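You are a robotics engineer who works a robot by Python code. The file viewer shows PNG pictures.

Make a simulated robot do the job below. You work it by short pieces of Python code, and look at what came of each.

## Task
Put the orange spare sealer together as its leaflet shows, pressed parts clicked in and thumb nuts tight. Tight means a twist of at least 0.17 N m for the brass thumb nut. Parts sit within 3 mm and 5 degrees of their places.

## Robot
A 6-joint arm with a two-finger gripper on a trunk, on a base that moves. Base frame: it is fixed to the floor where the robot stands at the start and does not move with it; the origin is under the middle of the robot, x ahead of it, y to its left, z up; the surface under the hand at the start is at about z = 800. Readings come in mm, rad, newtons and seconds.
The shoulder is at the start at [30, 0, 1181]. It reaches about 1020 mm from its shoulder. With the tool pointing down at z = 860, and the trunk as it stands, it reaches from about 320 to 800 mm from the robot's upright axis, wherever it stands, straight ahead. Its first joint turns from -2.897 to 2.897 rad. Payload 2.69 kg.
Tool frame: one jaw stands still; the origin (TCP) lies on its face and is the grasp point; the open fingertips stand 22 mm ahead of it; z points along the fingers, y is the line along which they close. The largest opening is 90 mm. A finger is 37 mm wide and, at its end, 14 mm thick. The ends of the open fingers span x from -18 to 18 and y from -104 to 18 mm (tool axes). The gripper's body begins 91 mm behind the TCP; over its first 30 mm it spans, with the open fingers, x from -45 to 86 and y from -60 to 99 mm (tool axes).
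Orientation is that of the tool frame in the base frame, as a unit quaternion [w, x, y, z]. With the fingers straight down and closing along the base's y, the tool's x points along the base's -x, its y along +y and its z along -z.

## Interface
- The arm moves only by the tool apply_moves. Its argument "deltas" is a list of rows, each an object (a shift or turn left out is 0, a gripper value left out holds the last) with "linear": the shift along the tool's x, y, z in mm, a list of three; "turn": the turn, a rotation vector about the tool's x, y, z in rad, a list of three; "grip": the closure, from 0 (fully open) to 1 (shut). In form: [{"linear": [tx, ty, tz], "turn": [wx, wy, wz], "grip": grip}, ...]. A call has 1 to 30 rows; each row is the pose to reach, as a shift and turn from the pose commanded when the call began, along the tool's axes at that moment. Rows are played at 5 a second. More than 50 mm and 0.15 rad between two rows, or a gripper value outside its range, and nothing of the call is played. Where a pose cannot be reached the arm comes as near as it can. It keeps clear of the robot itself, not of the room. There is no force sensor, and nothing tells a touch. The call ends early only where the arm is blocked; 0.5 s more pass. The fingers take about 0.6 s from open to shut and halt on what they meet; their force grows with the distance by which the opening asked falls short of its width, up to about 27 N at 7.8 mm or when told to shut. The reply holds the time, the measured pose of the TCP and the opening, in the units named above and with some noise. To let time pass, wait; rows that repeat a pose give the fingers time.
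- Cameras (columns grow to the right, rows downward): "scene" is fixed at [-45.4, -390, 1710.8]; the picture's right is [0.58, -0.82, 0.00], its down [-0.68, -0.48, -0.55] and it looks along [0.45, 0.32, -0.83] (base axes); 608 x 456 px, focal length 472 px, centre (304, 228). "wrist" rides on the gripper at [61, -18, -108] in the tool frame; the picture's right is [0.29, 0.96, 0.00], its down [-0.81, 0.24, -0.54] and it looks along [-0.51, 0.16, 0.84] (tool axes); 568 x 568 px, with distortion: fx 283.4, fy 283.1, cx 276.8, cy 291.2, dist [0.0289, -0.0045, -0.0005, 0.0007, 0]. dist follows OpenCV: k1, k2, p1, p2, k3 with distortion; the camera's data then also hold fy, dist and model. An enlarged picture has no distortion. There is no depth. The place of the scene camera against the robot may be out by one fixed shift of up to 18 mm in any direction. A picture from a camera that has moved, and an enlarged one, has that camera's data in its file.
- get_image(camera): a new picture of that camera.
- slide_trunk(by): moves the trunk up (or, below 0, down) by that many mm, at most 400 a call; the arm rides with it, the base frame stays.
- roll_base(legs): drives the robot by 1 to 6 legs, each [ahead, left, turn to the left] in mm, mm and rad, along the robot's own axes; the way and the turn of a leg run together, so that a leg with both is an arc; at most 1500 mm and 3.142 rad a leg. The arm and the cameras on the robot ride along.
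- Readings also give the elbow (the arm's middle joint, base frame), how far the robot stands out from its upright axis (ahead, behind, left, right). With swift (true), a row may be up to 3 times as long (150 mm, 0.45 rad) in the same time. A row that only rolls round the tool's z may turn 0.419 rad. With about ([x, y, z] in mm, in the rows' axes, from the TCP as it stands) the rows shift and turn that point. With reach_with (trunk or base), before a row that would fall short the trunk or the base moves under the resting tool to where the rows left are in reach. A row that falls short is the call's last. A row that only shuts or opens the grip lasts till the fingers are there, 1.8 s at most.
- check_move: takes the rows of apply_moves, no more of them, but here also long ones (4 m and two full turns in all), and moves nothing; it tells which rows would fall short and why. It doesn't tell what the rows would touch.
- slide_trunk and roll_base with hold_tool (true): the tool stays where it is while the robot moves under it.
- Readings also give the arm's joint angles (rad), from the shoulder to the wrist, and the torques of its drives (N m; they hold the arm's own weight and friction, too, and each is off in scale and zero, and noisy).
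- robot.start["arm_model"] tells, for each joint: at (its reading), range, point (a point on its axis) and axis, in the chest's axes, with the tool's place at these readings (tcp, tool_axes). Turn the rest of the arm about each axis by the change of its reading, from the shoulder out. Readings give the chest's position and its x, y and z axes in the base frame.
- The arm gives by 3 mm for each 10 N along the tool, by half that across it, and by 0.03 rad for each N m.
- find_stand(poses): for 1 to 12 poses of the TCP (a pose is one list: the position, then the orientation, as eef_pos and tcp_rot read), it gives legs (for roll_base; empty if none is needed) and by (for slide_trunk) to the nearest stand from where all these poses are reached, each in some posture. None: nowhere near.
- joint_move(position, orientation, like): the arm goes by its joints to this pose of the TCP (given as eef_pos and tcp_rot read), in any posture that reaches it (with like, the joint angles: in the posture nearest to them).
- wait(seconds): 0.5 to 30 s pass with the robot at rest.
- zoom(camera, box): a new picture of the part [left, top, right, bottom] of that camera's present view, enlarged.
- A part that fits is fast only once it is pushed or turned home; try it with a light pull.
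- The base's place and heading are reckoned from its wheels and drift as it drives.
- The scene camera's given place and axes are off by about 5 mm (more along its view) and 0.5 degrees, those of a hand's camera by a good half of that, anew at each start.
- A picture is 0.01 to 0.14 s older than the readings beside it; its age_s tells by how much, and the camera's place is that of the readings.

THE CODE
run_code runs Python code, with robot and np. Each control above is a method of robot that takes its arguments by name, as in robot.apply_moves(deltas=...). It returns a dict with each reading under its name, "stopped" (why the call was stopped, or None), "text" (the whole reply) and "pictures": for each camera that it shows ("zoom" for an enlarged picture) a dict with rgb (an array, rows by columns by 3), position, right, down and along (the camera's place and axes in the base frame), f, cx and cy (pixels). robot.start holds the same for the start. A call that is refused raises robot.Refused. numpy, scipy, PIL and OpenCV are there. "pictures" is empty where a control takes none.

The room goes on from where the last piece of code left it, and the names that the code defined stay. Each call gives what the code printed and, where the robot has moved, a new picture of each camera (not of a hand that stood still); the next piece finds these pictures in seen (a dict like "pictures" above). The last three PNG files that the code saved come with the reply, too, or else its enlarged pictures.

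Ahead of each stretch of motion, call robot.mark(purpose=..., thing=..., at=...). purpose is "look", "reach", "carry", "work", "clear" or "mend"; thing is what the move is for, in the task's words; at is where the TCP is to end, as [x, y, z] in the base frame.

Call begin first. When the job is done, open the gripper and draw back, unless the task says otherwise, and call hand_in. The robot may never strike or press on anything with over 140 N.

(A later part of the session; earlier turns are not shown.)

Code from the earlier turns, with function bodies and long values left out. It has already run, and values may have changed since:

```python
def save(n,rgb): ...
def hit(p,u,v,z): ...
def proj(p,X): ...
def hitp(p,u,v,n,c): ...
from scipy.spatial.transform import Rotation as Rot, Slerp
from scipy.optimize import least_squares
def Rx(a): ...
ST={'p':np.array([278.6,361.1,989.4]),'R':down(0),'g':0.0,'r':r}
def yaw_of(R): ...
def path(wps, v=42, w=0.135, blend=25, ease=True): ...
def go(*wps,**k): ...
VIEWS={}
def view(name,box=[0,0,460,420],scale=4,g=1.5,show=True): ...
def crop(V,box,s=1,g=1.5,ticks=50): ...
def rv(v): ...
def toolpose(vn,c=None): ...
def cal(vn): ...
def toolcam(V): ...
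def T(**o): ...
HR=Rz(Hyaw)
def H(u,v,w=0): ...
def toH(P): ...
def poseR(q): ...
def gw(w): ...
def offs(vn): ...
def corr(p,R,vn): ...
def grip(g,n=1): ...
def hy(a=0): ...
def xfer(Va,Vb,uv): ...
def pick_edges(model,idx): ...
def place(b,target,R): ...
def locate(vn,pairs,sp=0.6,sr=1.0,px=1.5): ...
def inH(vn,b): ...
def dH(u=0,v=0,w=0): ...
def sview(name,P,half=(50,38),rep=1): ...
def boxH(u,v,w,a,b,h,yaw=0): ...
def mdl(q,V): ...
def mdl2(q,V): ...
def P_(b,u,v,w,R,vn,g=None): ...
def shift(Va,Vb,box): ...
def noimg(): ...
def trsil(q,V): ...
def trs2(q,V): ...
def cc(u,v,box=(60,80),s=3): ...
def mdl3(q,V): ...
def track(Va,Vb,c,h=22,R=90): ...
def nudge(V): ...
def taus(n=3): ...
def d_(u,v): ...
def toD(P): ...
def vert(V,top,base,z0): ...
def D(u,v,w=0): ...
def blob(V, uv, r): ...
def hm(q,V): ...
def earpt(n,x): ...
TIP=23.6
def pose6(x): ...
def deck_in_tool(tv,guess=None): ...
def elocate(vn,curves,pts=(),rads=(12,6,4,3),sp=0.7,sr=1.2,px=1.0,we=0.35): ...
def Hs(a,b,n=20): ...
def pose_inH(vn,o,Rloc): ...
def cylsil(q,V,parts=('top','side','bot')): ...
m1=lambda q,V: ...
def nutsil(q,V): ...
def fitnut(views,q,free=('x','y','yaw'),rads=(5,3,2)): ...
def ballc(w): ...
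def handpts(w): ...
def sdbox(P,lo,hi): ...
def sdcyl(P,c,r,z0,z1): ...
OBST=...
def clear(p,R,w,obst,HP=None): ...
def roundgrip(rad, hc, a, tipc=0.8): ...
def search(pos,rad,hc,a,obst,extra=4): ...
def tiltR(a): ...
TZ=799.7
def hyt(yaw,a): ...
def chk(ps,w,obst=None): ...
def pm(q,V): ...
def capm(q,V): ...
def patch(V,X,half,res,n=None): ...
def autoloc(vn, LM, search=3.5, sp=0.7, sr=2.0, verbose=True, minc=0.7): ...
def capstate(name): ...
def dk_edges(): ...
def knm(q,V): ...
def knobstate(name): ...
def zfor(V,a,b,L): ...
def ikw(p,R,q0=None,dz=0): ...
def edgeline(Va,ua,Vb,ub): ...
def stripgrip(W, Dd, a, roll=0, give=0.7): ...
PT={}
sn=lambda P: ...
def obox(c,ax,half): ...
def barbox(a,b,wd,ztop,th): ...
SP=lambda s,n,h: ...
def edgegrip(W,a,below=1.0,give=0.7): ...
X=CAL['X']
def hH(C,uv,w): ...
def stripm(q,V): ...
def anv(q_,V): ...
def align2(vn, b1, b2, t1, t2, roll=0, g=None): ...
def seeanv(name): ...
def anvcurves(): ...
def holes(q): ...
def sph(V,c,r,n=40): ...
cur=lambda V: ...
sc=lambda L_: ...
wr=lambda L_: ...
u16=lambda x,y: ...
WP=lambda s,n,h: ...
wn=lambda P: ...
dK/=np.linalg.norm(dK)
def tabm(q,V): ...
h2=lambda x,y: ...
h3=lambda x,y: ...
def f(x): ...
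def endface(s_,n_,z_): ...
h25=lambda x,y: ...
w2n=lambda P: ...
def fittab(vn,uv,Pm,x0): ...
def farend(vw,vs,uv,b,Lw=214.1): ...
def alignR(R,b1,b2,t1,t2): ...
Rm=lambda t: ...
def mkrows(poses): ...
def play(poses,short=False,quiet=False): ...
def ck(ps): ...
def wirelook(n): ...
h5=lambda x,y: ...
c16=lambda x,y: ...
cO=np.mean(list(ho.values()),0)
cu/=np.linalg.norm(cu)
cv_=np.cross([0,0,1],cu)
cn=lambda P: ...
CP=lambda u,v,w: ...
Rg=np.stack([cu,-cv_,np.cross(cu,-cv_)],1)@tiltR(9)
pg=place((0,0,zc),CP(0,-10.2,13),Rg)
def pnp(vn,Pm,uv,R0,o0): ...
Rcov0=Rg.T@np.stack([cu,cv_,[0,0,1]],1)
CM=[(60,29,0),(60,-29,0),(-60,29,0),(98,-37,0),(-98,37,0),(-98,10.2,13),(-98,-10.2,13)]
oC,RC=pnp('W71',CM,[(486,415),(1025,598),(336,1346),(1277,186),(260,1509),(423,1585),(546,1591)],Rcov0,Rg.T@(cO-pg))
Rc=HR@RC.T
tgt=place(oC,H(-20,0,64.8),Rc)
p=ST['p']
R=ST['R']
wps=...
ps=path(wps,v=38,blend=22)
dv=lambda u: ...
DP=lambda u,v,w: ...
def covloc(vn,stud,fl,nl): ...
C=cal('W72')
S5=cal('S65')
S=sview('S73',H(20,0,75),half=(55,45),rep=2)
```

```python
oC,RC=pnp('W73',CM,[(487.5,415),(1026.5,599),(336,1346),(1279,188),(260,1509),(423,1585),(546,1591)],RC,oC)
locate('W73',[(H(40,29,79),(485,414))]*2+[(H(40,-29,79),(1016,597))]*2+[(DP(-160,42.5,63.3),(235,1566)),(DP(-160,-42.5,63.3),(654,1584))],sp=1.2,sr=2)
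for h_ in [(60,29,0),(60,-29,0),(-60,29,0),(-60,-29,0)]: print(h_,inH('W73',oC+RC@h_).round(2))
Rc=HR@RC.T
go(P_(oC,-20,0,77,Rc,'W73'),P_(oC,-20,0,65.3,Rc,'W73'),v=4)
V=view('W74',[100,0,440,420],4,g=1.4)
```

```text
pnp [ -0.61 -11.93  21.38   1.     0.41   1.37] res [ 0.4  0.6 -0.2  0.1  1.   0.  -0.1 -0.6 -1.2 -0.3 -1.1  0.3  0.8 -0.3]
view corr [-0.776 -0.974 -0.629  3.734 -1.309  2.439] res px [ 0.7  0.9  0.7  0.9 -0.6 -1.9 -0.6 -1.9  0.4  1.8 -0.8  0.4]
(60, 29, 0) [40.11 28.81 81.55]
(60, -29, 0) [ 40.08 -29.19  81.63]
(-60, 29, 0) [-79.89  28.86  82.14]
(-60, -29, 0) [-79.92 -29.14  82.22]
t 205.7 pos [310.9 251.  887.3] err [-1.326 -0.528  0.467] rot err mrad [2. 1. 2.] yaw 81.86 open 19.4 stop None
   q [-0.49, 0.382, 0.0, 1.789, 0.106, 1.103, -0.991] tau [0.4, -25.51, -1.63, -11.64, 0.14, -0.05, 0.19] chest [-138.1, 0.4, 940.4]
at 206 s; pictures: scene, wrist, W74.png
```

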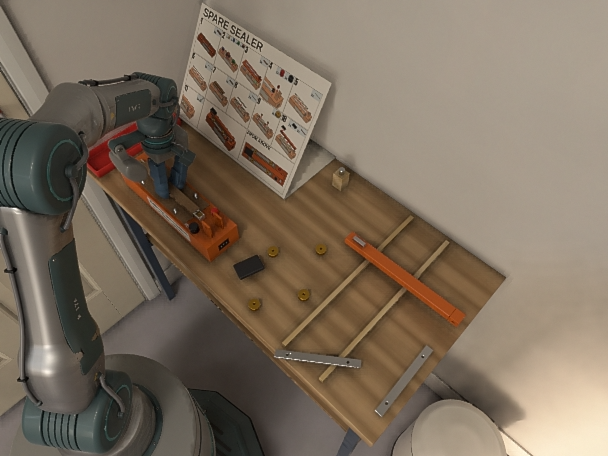

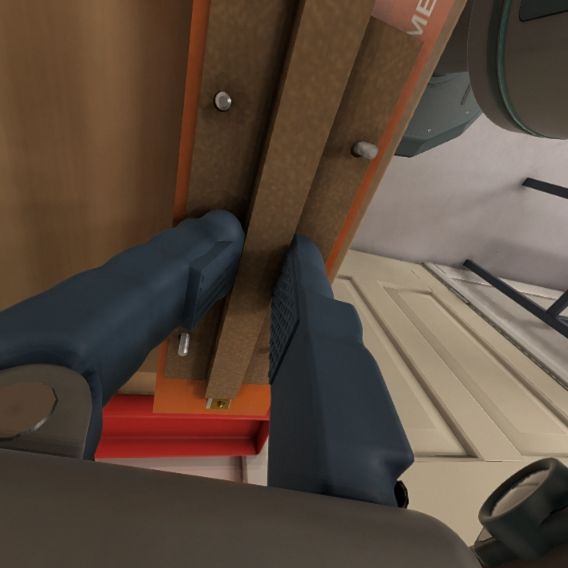

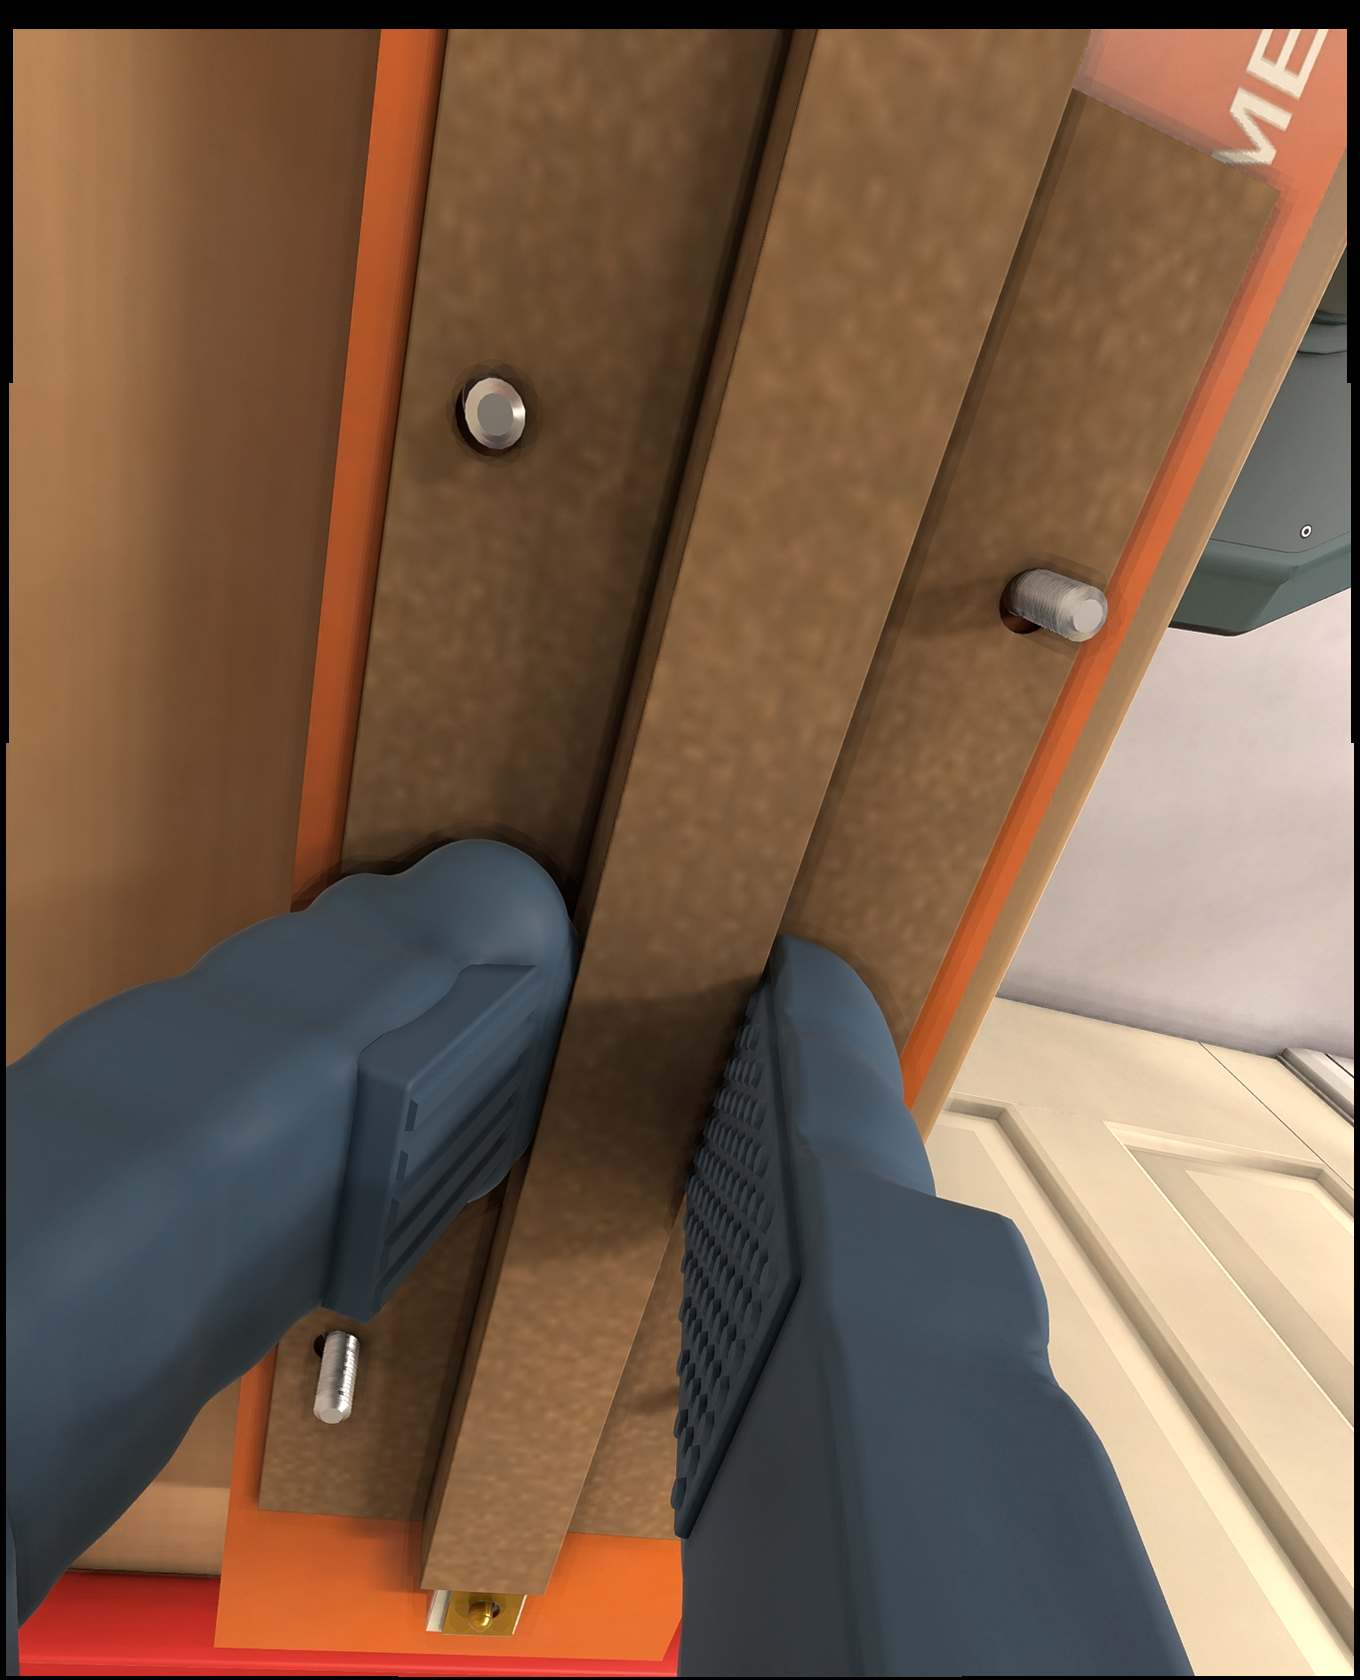

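```python
robot.mark(purpose='clear',thing='brown cover',at=ST['p'].tolist())
grip(gw(23.5))
print([(j['at'],j['range']) for j in robot.start['arm_model']['joints']] if 'joints' in robot.start['arm_model'] else robot.start['arm_model'])
S=sview('S75',(212,-240,812),half=(55,30),rep=3);save('a.png',crop(VIEWS['S75'],[0,0,660,360],2.5,1.3))
# clamp 1 from several views
for n,o in {'kL':dict(W48b=(97,351),S53=u16(328,986),W71=None),'kR':dict(W48b=(801,1046),S53=u16(911,1057),W54=(750,695),W61=(467,615))}.items():
    o={a:b for a,b in o.items() if b is not None};P,res=T(**o);print(n,P.round(1),res)
print(proj(cal('S75'),PT['kL'])*2.5,proj(cal('S75'),PT['kR'])*2.5)
```

```text
t 206.7 pos [310.7 250.6 887.8] err [-1.526 -0.928  0.967] rot err mrad [2. 1. 2.] yaw 81.86 open 23.4 stop None
{'at': [-0.74665, 0.38694, 0.0, 1.74027, -0.00052, 1.01316, 0.74683], 'range': [[-2.86234, 2.86234], [-1.46608, 2.05949], [0.0, 0.0], [0.03491, 2.56563], [-2.86234, 2.86234], [-2.00713, 2.00713], [-3.00197, 3.00197]], 'point': [[27.7, -1.7, -172.4], [27.4, -2.0, 0.7], [60.8, 29.0, 113.5], [165.8, 126.2, 362.0], [255.8, 209.6, 332.6], [414.8, 356.6, 198.7], [415.0, 356.8, 128.7]], 'axis': [[0.0022, 0.0017, -1.0], [-0.6792, 0.734, -0.0003], [0.0, 0.0, 0.0], [-0.6792, 0.734, -0.0003], [0.6244, 0.5776, -0.5258], [-0.6794, 0.7338, -0.0007], [0.0035, 0.0023, -1.0]], 'slides': [False, False, False, False, False, False, False], 'tcp': [415.6, 357.2, -39.3], 'tool_axes': [[-1.0, -0.0001, -0.0035], [-0.0001, 1.0, 0.0023], [0.0035, 0.0023, -1.0]]}
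kL [ 184.  -184.8  807.1] [0.29 0.29]
kR [ 237.8 -290.9  819.1] [0.13 0.03 0.32 0.24]
[364.46  385.217] [1273.397  496.77 ]
at 207 s; pictures: scene, wrist, a.png
```

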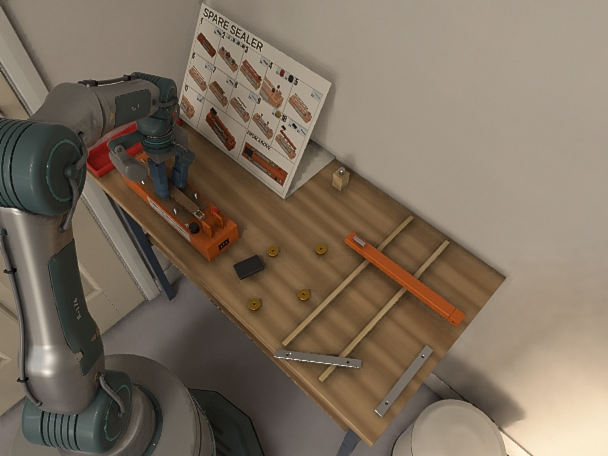

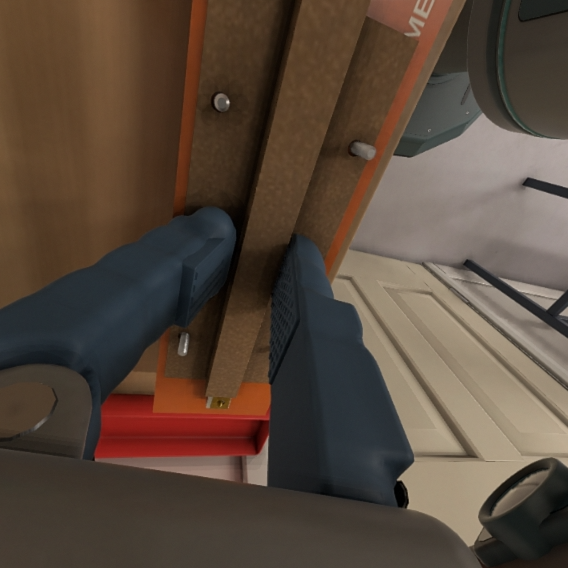

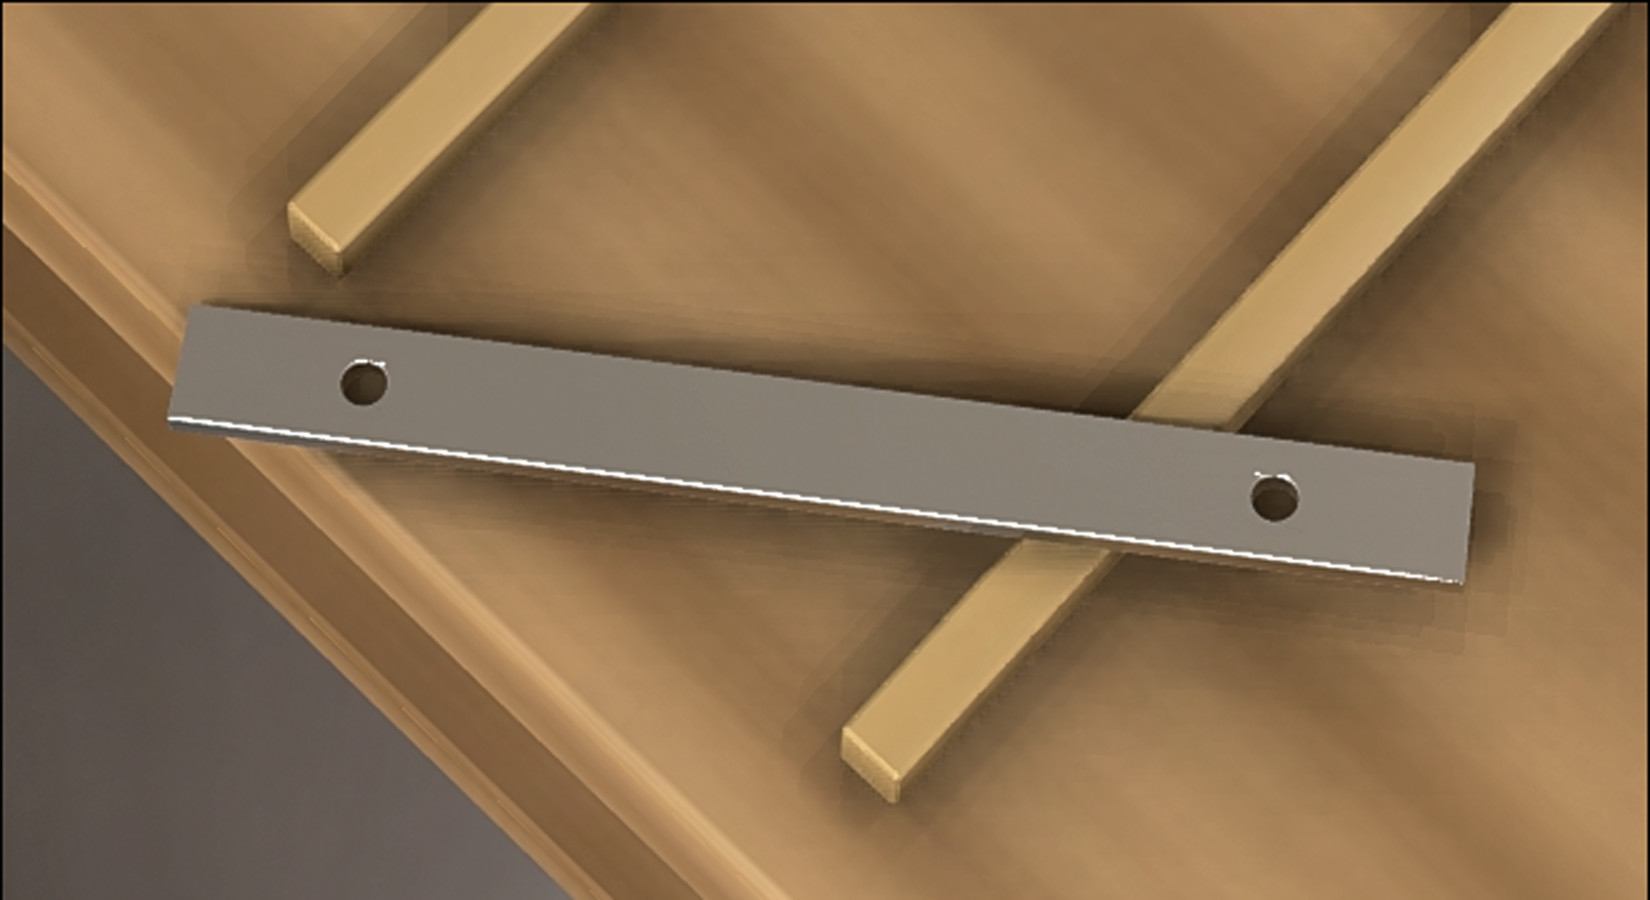

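```python
S=cal('S75')
rl=[hit(S,*h25(*uv_),811.7) for uv_ in [(843,730),(1025,538),(1133,417),(1513,4),(897,776),(1611,4),(290,206),(341,247)]];print(np.round(rl,1))
rd=rl[3]-rl[0];rd/=np.linalg.norm(rd)
uK=np.cross(dK,rd);uK*=np.sign(uK[2])/np.linalg.norm(uK);nK=np.cross(uK,dK);kO=(PT['kL']+PT['kR'])/2
KP=lambda t,n,h:kO+t*dK+n*nK+h*uK
print(dK,nK,uK)
OB={'table':lambda Q:Q[:,2]-TZ,'railR':barbox((rl[0]+rl[4])/2,(rl[3]+rl[5])/2,9.4,811.8,12),'railL':barbox((rl[6]+rl[7])/2,(520,-203),9.4,811.8,12),'clamp':obox(KP(0,0,-1.5),[dK,nK,uK],[85,8,1.5])}
def edgepose(W,a,z0,give=0.5):
    e=np.array([-W*np.cos(np.radians(a))+give,z0-W*np.sin(np.radians(a))]);ws=np.arange(W+8,0,-0.02);d=np.array([np.linalg.norm(ballc(w)-e) for w in ws]);w=ws[np.nonzero(d<=10)[0][0]]
    n=e-ballc(w);return round(w,1),round(np.degrees(np.arctan2(n[1],n[0])),1)
for a,zk in ((12,12.6),(13,13.2),(15,13.6)):
    Rg=np.stack([dK,-nK,np.cross(dK,-nK)],1)@tiltR(a);wc,ph=edgepose(16,a,zk);print(a,zk,wc,ph,yaw_of(Rg))
    for t in (-4,-7):
        pg=place((0,0,zk),KP(t,-8,0),Rg)
        for dp,w_ in ((0,wc),(-nK*1.5+[0,0,0.5],wc+4.5)):
            P,r=handpts(w_);Q=P@Rg.T+pg+dp;print('  ',t,{k_:round(float((f(Q)-r).min()),1) for k_,f in OB.items()})
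FT=64.8
OBST['hat']=lambda Q:sdbox(Q,(-118,-10.2,63),(78,10.2,FT+13));OBST['flange']=lambda Q:sdbox(Q,(-118,-37,63),(78,37,FT))
for rho in (8,12,16):
    Rr=hy(90)@tiltR(13+rho);bh=np.array([0,0,13.2])+tiltR(13).T@np.array([0,-8,3])
    for hh in (80,79,78):
        P,r=handpts(15);Q=P@(HR.T@Rr).T+toH(place(bh,H(-24,29,hh),Rr));print(rho,hh,{k_:round(float((OBST[k_](Q)-r).min()),1) for k_ in ('hat','flange')},end=' ')
    print()
```

```text
[[ 182.7 -261.9  811.7]
 [ 216.7 -267.   811.7]
 [ 238.2 -269.6  811.7]
 [ 315.6 -280.   811.7]
 [ 182.  -270.7  811.7]
 [ 323.3 -290.8  811.7]
 [ 196.5 -163.2  811.7]
 [ 196.  -172.1  811.7]]
[ 0.449 -0.888  0.1  ] [ 0.893  0.444 -0.068] [0.016 0.12  0.993]
12 12.6 14.6 19.0 115.21029967236849
   -4 {'table': 1.2, 'railR': 2.2, 'railL': 24.4, 'clamp': -0.5}
   -4 {'table': 0.2, 'railR': 1.3, 'railL': 23.3, 'clamp': 1.8}
   -7 {'table': 0.9, 'railR': 4.6, 'railL': 22.0, 'clamp': -0.5}
   -7 {'table': -0.1, 'railR': 3.8, 'railL': 20.9, 'clamp': 1.8}
13 13.2 14.4 21.3 115.10220508708117
   -4 {'table': 1.8, 'railR': 2.3, 'railL': 24.3, 'clamp': -0.5}
   -4 {'table': 0.4, 'railR': 1.5, 'railL': 23.2, 'clamp': 1.9}
   -7 {'table': 1.5, 'railR': 4.7, 'railL': 21.8, 'clamp': -0.5}
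   -7 {'table': 0.1, 'railR': 3.9, 'railL': 20.7, 'clamp': 1.9}
15 13.6 14.3 20.6 114.8825034643789
   -4 {'table': 1.7, 'railR': 2.4, 'railL': 23.6, 'clamp': -0.5}
   -4 {'table': -0.2, 'railR': 1.8, 'railL': 22.6, 'clamp': 1.9}
   -7 {'table': 1.4, 'railR': 4.8, 'railL': 21.2, 'clamp': -0.5}
   -7 {'table': -0.5, 'railR': 4.0, 'railL': 20.2, 'clamp': 1.9}
8 80 {'hat': -0.3, 'flange': 9.6} 8 79 {'hat': -0.8, 'flange': 8.6} 8 78 {'hat': -1.5, 'flange': 7.6} 
12 80 {'hat': 1.1, 'flange': 8.8} 12 79 {'hat': 0.1, 'flange': 8.0} 12 78 {'hat': -0.8, 'flange': 7.2} 
16 80 {'hat': 1.8, 'flange': 7.7} 16 79 {'hat': 1.2, 'flange': 6.9} 16 78 {'hat': 0.5, 'flange': 6.2}
at 207 s; pictures: none, as the robot has not moved
```

```python
zk=13.2;TK=-5
Rg=np.stack([dK,-nK,np.cross(dK,-nK)],1)@tiltR(13);pg=place((0,0,zk),KP(TK,-8,0),Rg);p2=pg-nK*1.6+[0,0,0.6]
p=ST['p'];R=ST['R']
robot.mark(purpose='clear',thing='brown cover',at=(p-R[:,2]*18).tolist())
pa=p-HR[:,1]*1.3+[0,0,2]
ps=path([(pa,R,None),(pa-R[:,2]*18,R,None)],v=8,blend=2)[:-1]
p0=ST['p'];ST['p']=ps[-1][0]
ps2=path([(place((0,0,TIP),H(20,-14,112),R),R,None),(place((0,0,TIP),H(140,-22,120),R),R,gw(19)),(p2-Rg[:,2]*45+[0,15,0],Rg,gw(19)),(p2-Rg[:,2]*13,Rg,None)],v=42,blend=30)
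ST['p']=p0
chk(ps[1:]+ps2[:8],22)
play(ps,quiet=True)
robot.mark(purpose='reach',thing='clamp strip',at=pg.tolist())
play(ps2)
V=view('W76',[100,0,440,420],4,g=1.3)
```

```text
least clearance (-1.110619640215324, 'hat')
t 212.1 pos [ 204.9 -232.7  839.6] err [-0.815 -0.618  0.807] rot err mrad [ 1. -2. -3.] yaw 114.93 open 19.1 stop None
   q [0.461, 0.237, 0.0, 2.197, -0.393, 0.848, -2.201] tau [0.25, -19.17, -1.23, -9.62, -0.33, 0.07, 0.1] chest [-138.6, -0.9, 939.6]
at 212 s; pictures: scene, wrist, W76.png
```

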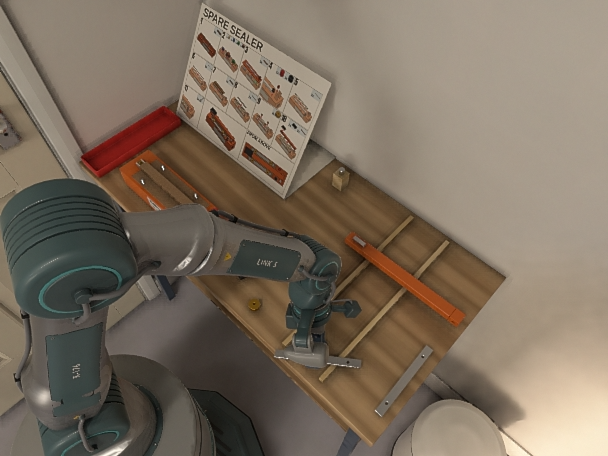

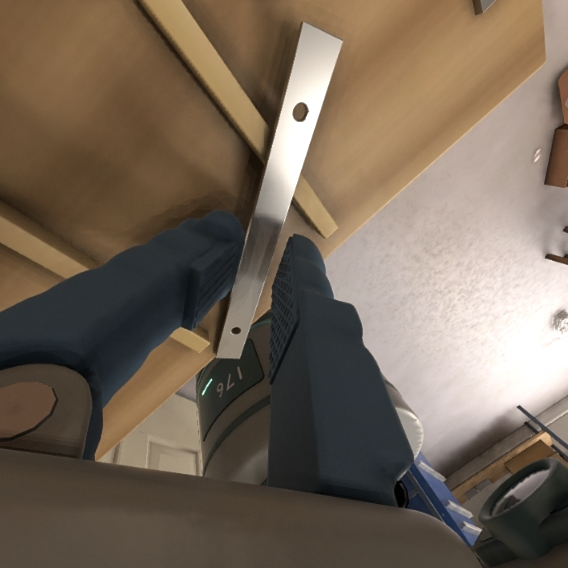

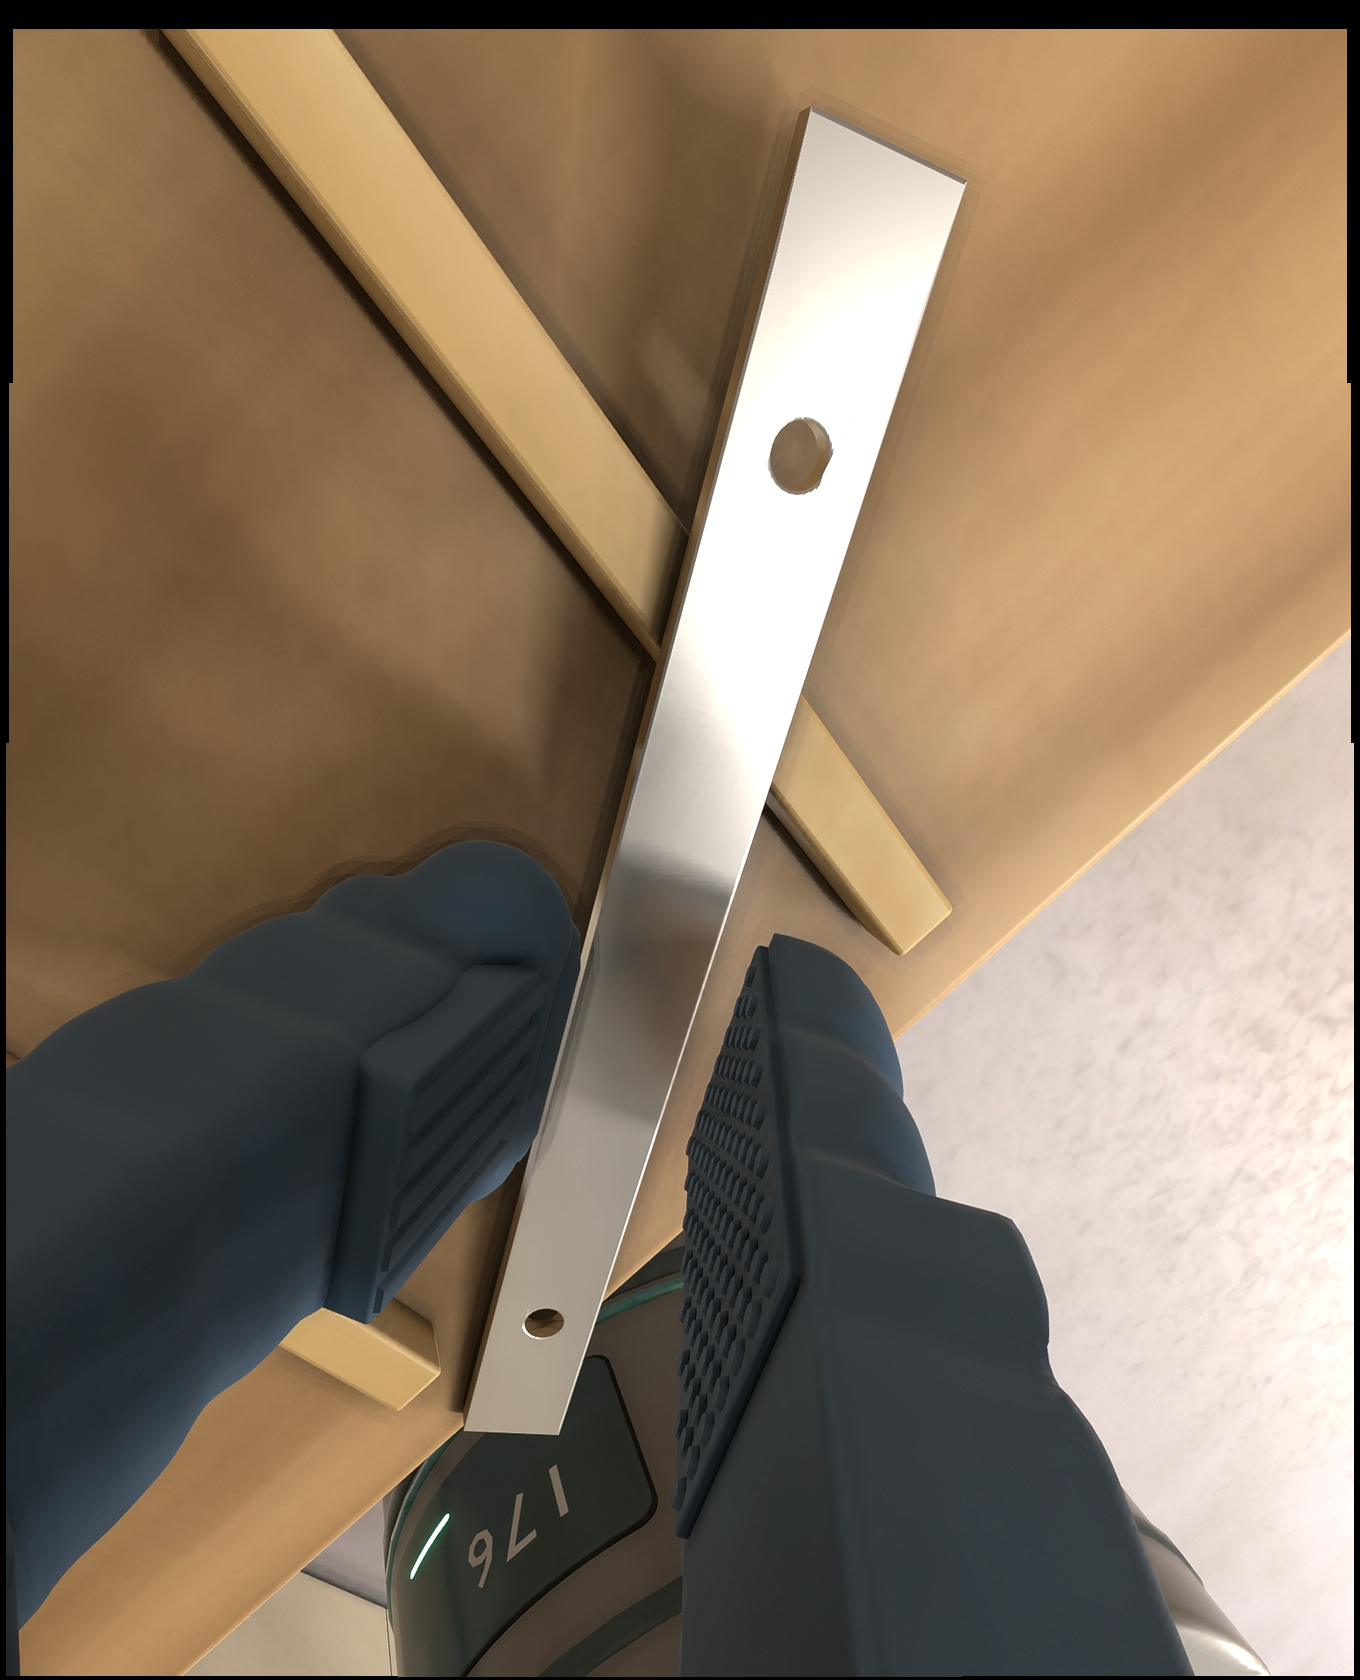

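```python
KM=[(60,0,0),(-60,0,0),(85,8,0),(85,-8,0),(-85,8,0),(-85,-8,0)]
uvK=[(801,456),(544,1323),(812,106),(966,183),(465,1431),(559,1435)]
p,R=toolpose('W76');KR=np.stack([dK,nK,uK],1)
oK,RK=pnp('W76',KM,uvK,R.T@KR,R.T@(kO-p));print(R.T@(kO-p))
locate('W76',[(KP(*m),uv_) for m,uv_ in zip(KM,uvK)],sp=1,sr=2);p,R=toolpose('W76');print(R.T@(kO-p),offs('W76')[0])
print([np.round(KR.T@(hitp(cal('W76'),*uv_,uK,uK@kO)-kO),1) for uv_ in uvK])
pa,Ra=corr(pg-nK*1.3+[0,0,0.6],Rg,'W76');pb,_=corr(pg+nK*0.8+[0,0,0.2],Rg,'W76')
go((pa,Ra,gw(19)),(pb,Ra,gw(19)),v=5,blend=1)
V=view('W77',[100,0,440,420],4,g=1.3)
```

```text
pnp [  4.82 -11.24  26.17  10.22  -5.95   1.86] res [-1.  -0.1  0.8 -0.1  0.3  0.9  0.4 -0.9 -0.7  0.4 -0.  -0.3]
[  5.034 -10.69   24.854]
view corr [-0.113 -0.279  1.179 -0.424  0.084  1.387] res px [-1.3  1.   0.9  0.3 -0.4  0.5  1.3 -1.5 -0.4 -0.1  0.3 -0.2]
[  4.716 -11.239  25.894] [-1.103 -0.664  1.748]
[array([60.1, -0.1,  0. ]), array([-60. ,   0.2,   0. ]), array([85.,  8., -0.]), array([84.9, -7.9, -0. ]), array([-85. ,   7.9,   0. ]), array([-85.1,  -8. ,   0. ])]
t 213.4 pos [ 204.9 -232.6  823.3] err [-1.242  0.565 -0.806] rot err mrad [ 4. -2. -5.] yaw 114.93 open 19.1 stop None
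   q [0.463, 0.269, 0.0, 2.206, -0.407, 0.812, -2.182] tau [0.6, -18.25, -1.75, -9.74, -0.18, 0.09, 0.08] chest [-138.6, -0.9, 939.6]
at 213 s; pictures: scene, wrist, W77.png
```

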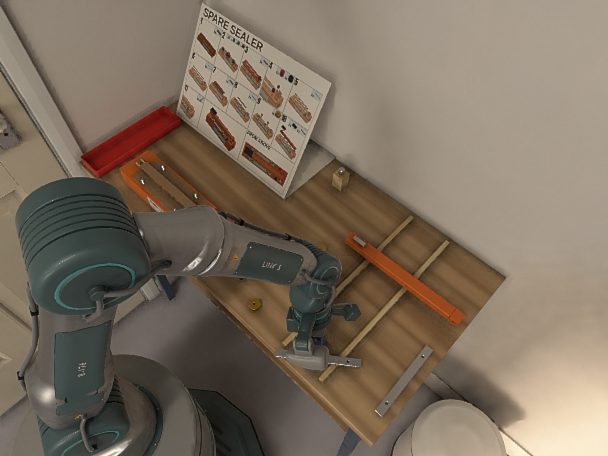

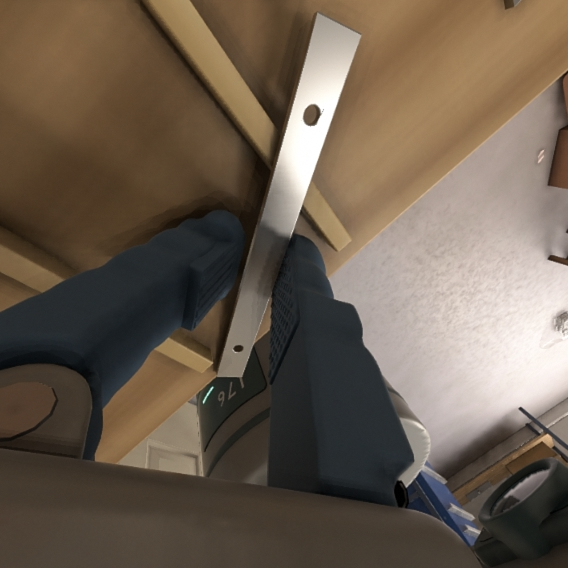

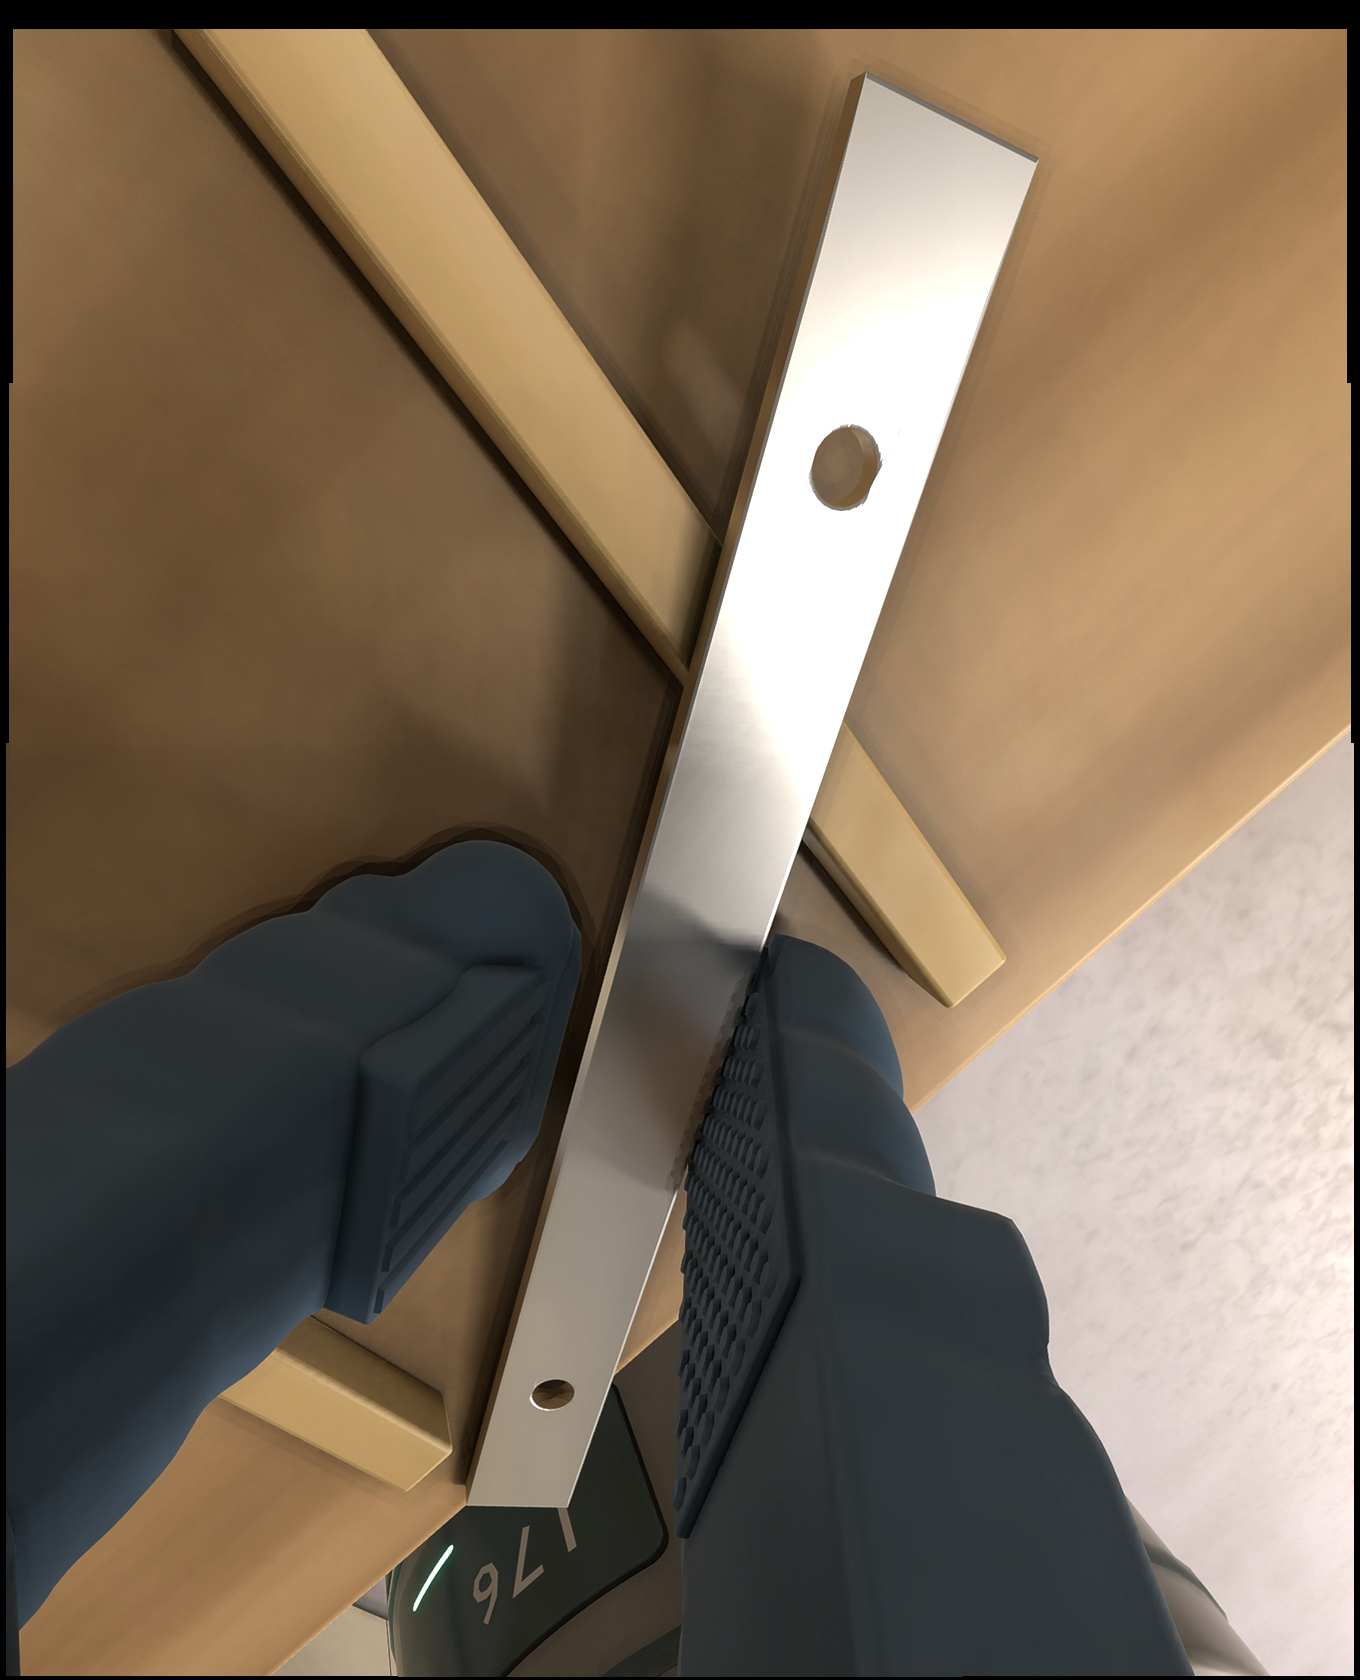

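```python
oK,RK=pnp('W77',KM,[(845,468),(552,1394),(866,72),(1039,160),(468,1505),(567,1507)],RK,oK)
def edges(oK,RK):
    t=-oK[0]/RK[0,0];a_=oK+RK@[t,-8,0];b_=oK+RK@[t,8,0]
    if a_[1]<b_[1]: a_,b_=b_,a_
    al=np.degrees(np.arctan2(a_[2]-b_[2],a_[1]-b_[1]));print('pad edge',a_.round(2),'ball edge',b_.round(2),'alpha %.1f'%al,edgepose(16,al,a_[2]));return a_,al
a_,al=edges(oK,RK)
if a_[1]>-0.7 and 11<a_[2]<14.5:
    grip(gw(11.0))
    V=view('W78',[100,0,440,420],4,g=1.3)
```

```text
pnp [  4.89  -8.07  11.15 -11.13   3.23   1.07] res [-0.4  0.3  1.  -0.1  0.5  0.3 -0.2 -0.6 -1.6 -0.1  0.4  0.1]
pad edge [ 0.   -0.27 12.94] ball edge [ -0.   -15.87   9.37] alpha 12.9 (np.float64(14.5), np.float64(19.7))
t 214.2 pos [ 205.3 -232.4  823.1] err [-0.842  0.765 -1.006] rot err mrad [4. 2. 3.] yaw 115.46 open 15.0 stop None
at 214 s; pictures: scene, wrist, W78.png
```

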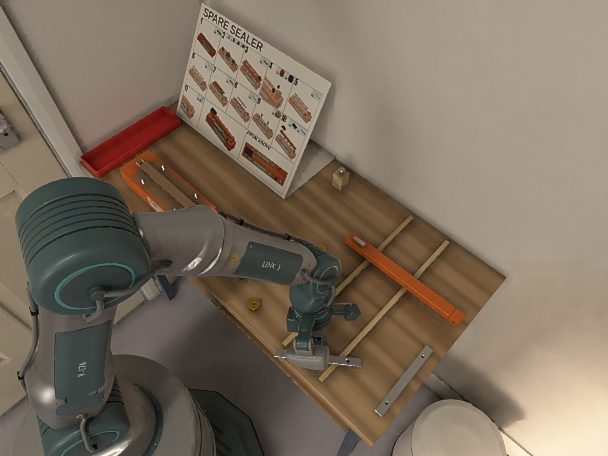

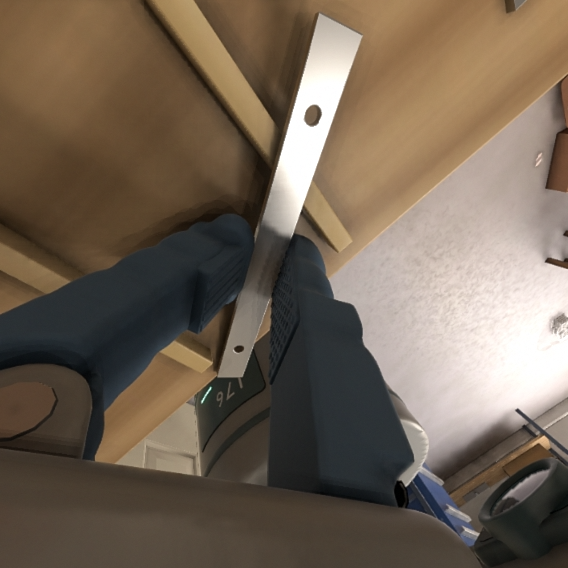

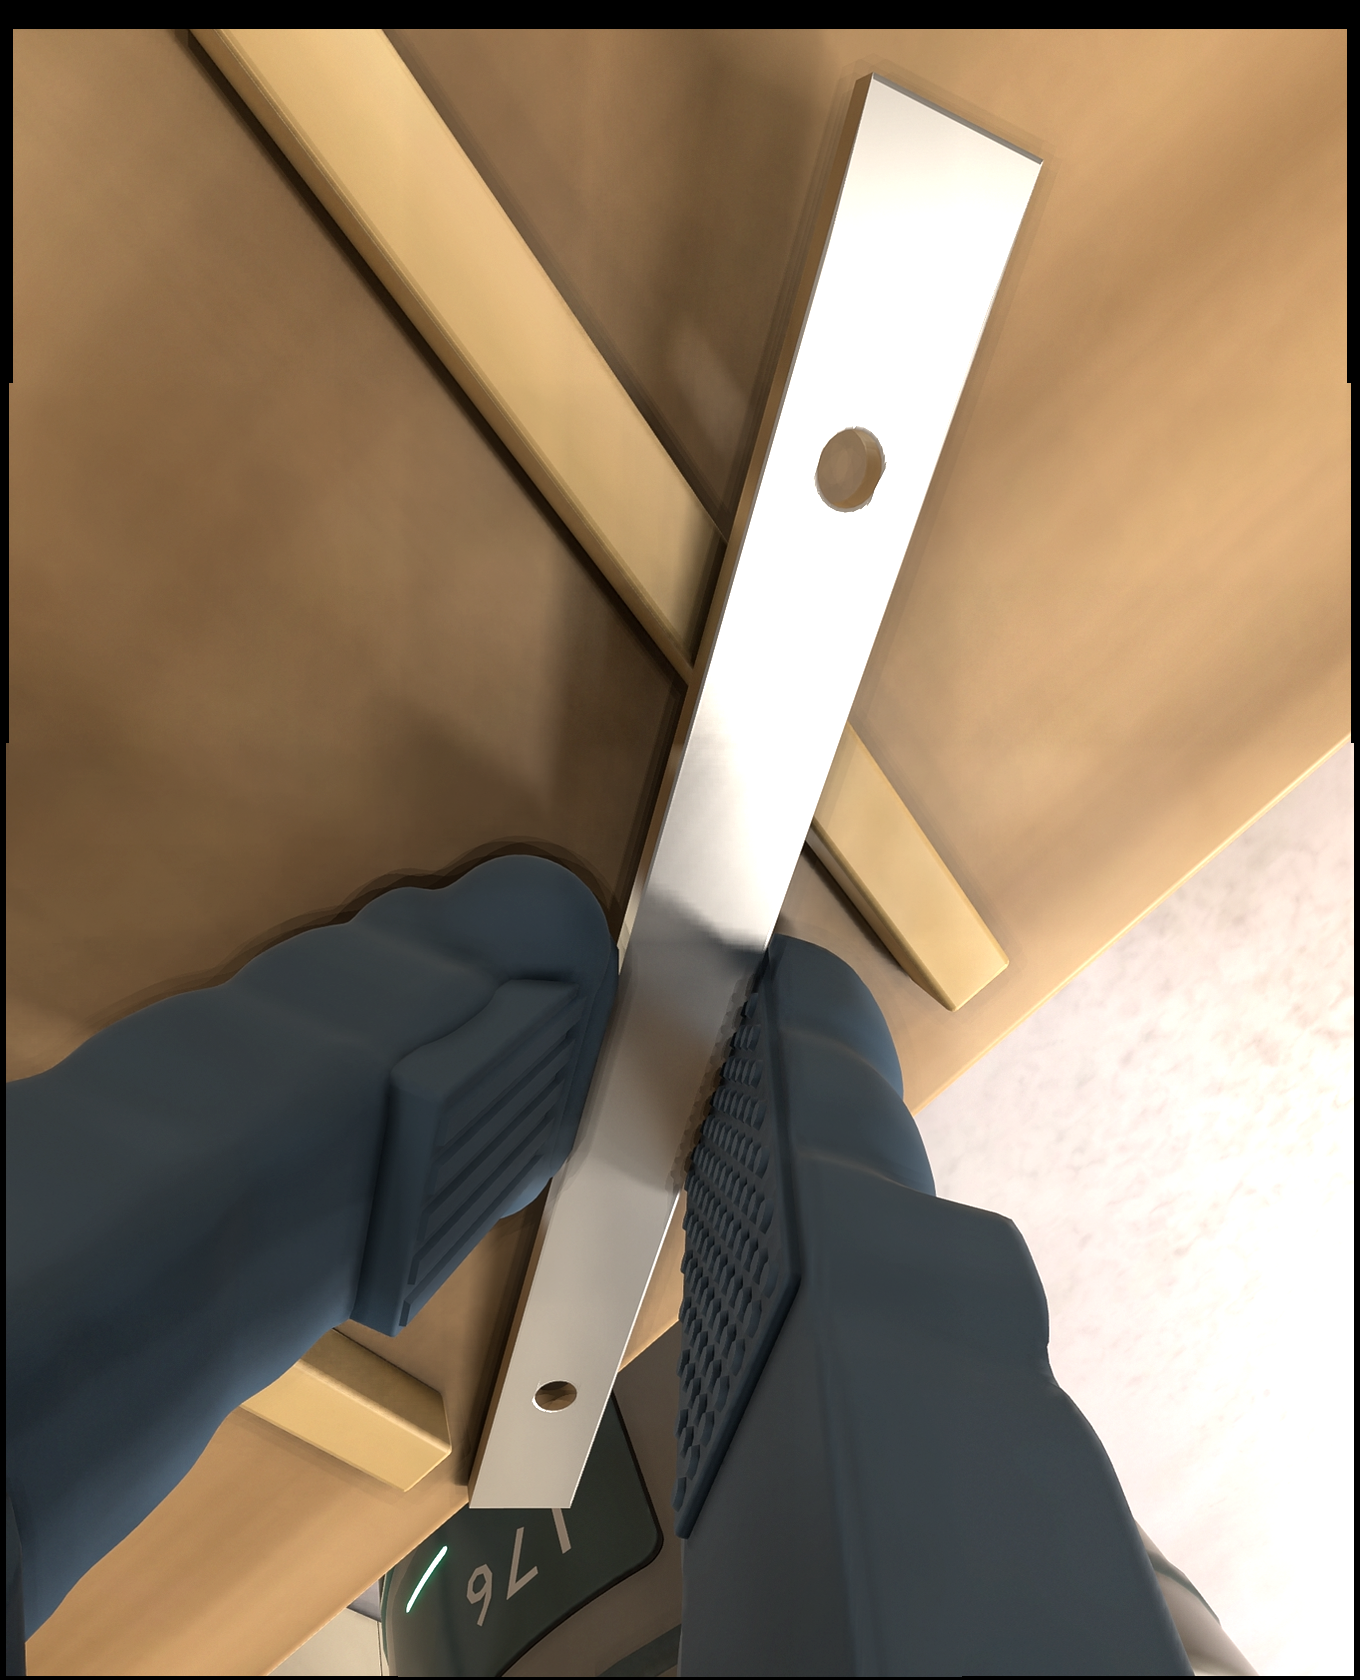

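```python
oK,RK=pnp('W78',KM,[(850,469),(555.5,1396),(873,73),(1043,161),(471,1507),(570,1508)],RK,oK);edges(oK,RK)
RHO=12
Rc=HR@Rx(np.radians(-RHO))@RK.T;bK=oK+RK@[0,0,-2.2];print((HR.T@Rc).round(3))
tgt=place(bK,H(-20,29,79.5),Rc);robot.mark(purpose='carry',thing='clamp strip',at=tgt.tolist())
p=ST['p'];R=ST['R']
wps=[(p+[0,0,14],R,None),(place(bK,H(270,0,122),Rc),Rot.from_matrix(R).as_matrix()@rv(0.6*Rot.from_matrix(R.T@Rc).as_rotvec()),None),(place(bK,H(25,29,122),Rc),Rc,None),(place(bK,H(-20,29,88),Rc),Rc,None)]
ps=path(wps,v=36,blend=22)
for p_,R_,g_ in ps: print(toH(p_+R_@(bK+RK@[85,0,0])).round(0),end=' ')
if ck(ps):
    play(ps)
    V=view('W79',[100,0,440,420],4,g=1.4)
    S=sview('S79',H(-20,10,75),half=(55,45),rep=2);save('a.png',crop(VIEWS['S79'],[0,0,660,540],2,1.4))
```

```text
pnp [ 4.96 -7.58 11.04 20.4  -1.74 -0.38] res [-0.3  0.2  0.9 -0.6  0.   0.2  0.2 -0.3 -1.4  0.5  0.4 -0.1]
pad edge [ 0.    0.18 12.97] ball edge [ -0.   -15.34   9.09] alpha 14.0 (np.float64(14.5), np.float64(18.0))
[[ 1.    -0.     0.001]
 [ 0.    -0.898 -0.439]
 [ 0.001  0.439 -0.898]]
[546.  10.  30.] [522.  12.  45.] [493.  14.  59.] [464.  16.  72.] [434.  18.  86.] [405.  20. 100.] [374.  22. 114.] [343.  23. 124.] [308.  24. 124.] [274.  25. 124.] [239.  26. 123.] [204.  27. 123.] [169.  28. 122.] [133.  28. 122.] [101.  29. 114.] [74. 29. 95.] [65. 29. 88.] 17 every row is in reach
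t 218.7 pos [346.6 249.7 902.1] err [ 0.128 -1.336 -0.319] rot err mrad [ 4. -1.  2.] yaw 82.37 open 15.0 stop None
   q [-0.398, 0.578, 0.0, 1.482, 0.227, 1.48, -1.105] tau [0.17, -30.54, -1.3, -11.61, 0.3, 0.52, 0.12] chest [-138.3, -0.6, 939.7]
at 219 s; pictures: scene, wrist, W79.png, a.png
```

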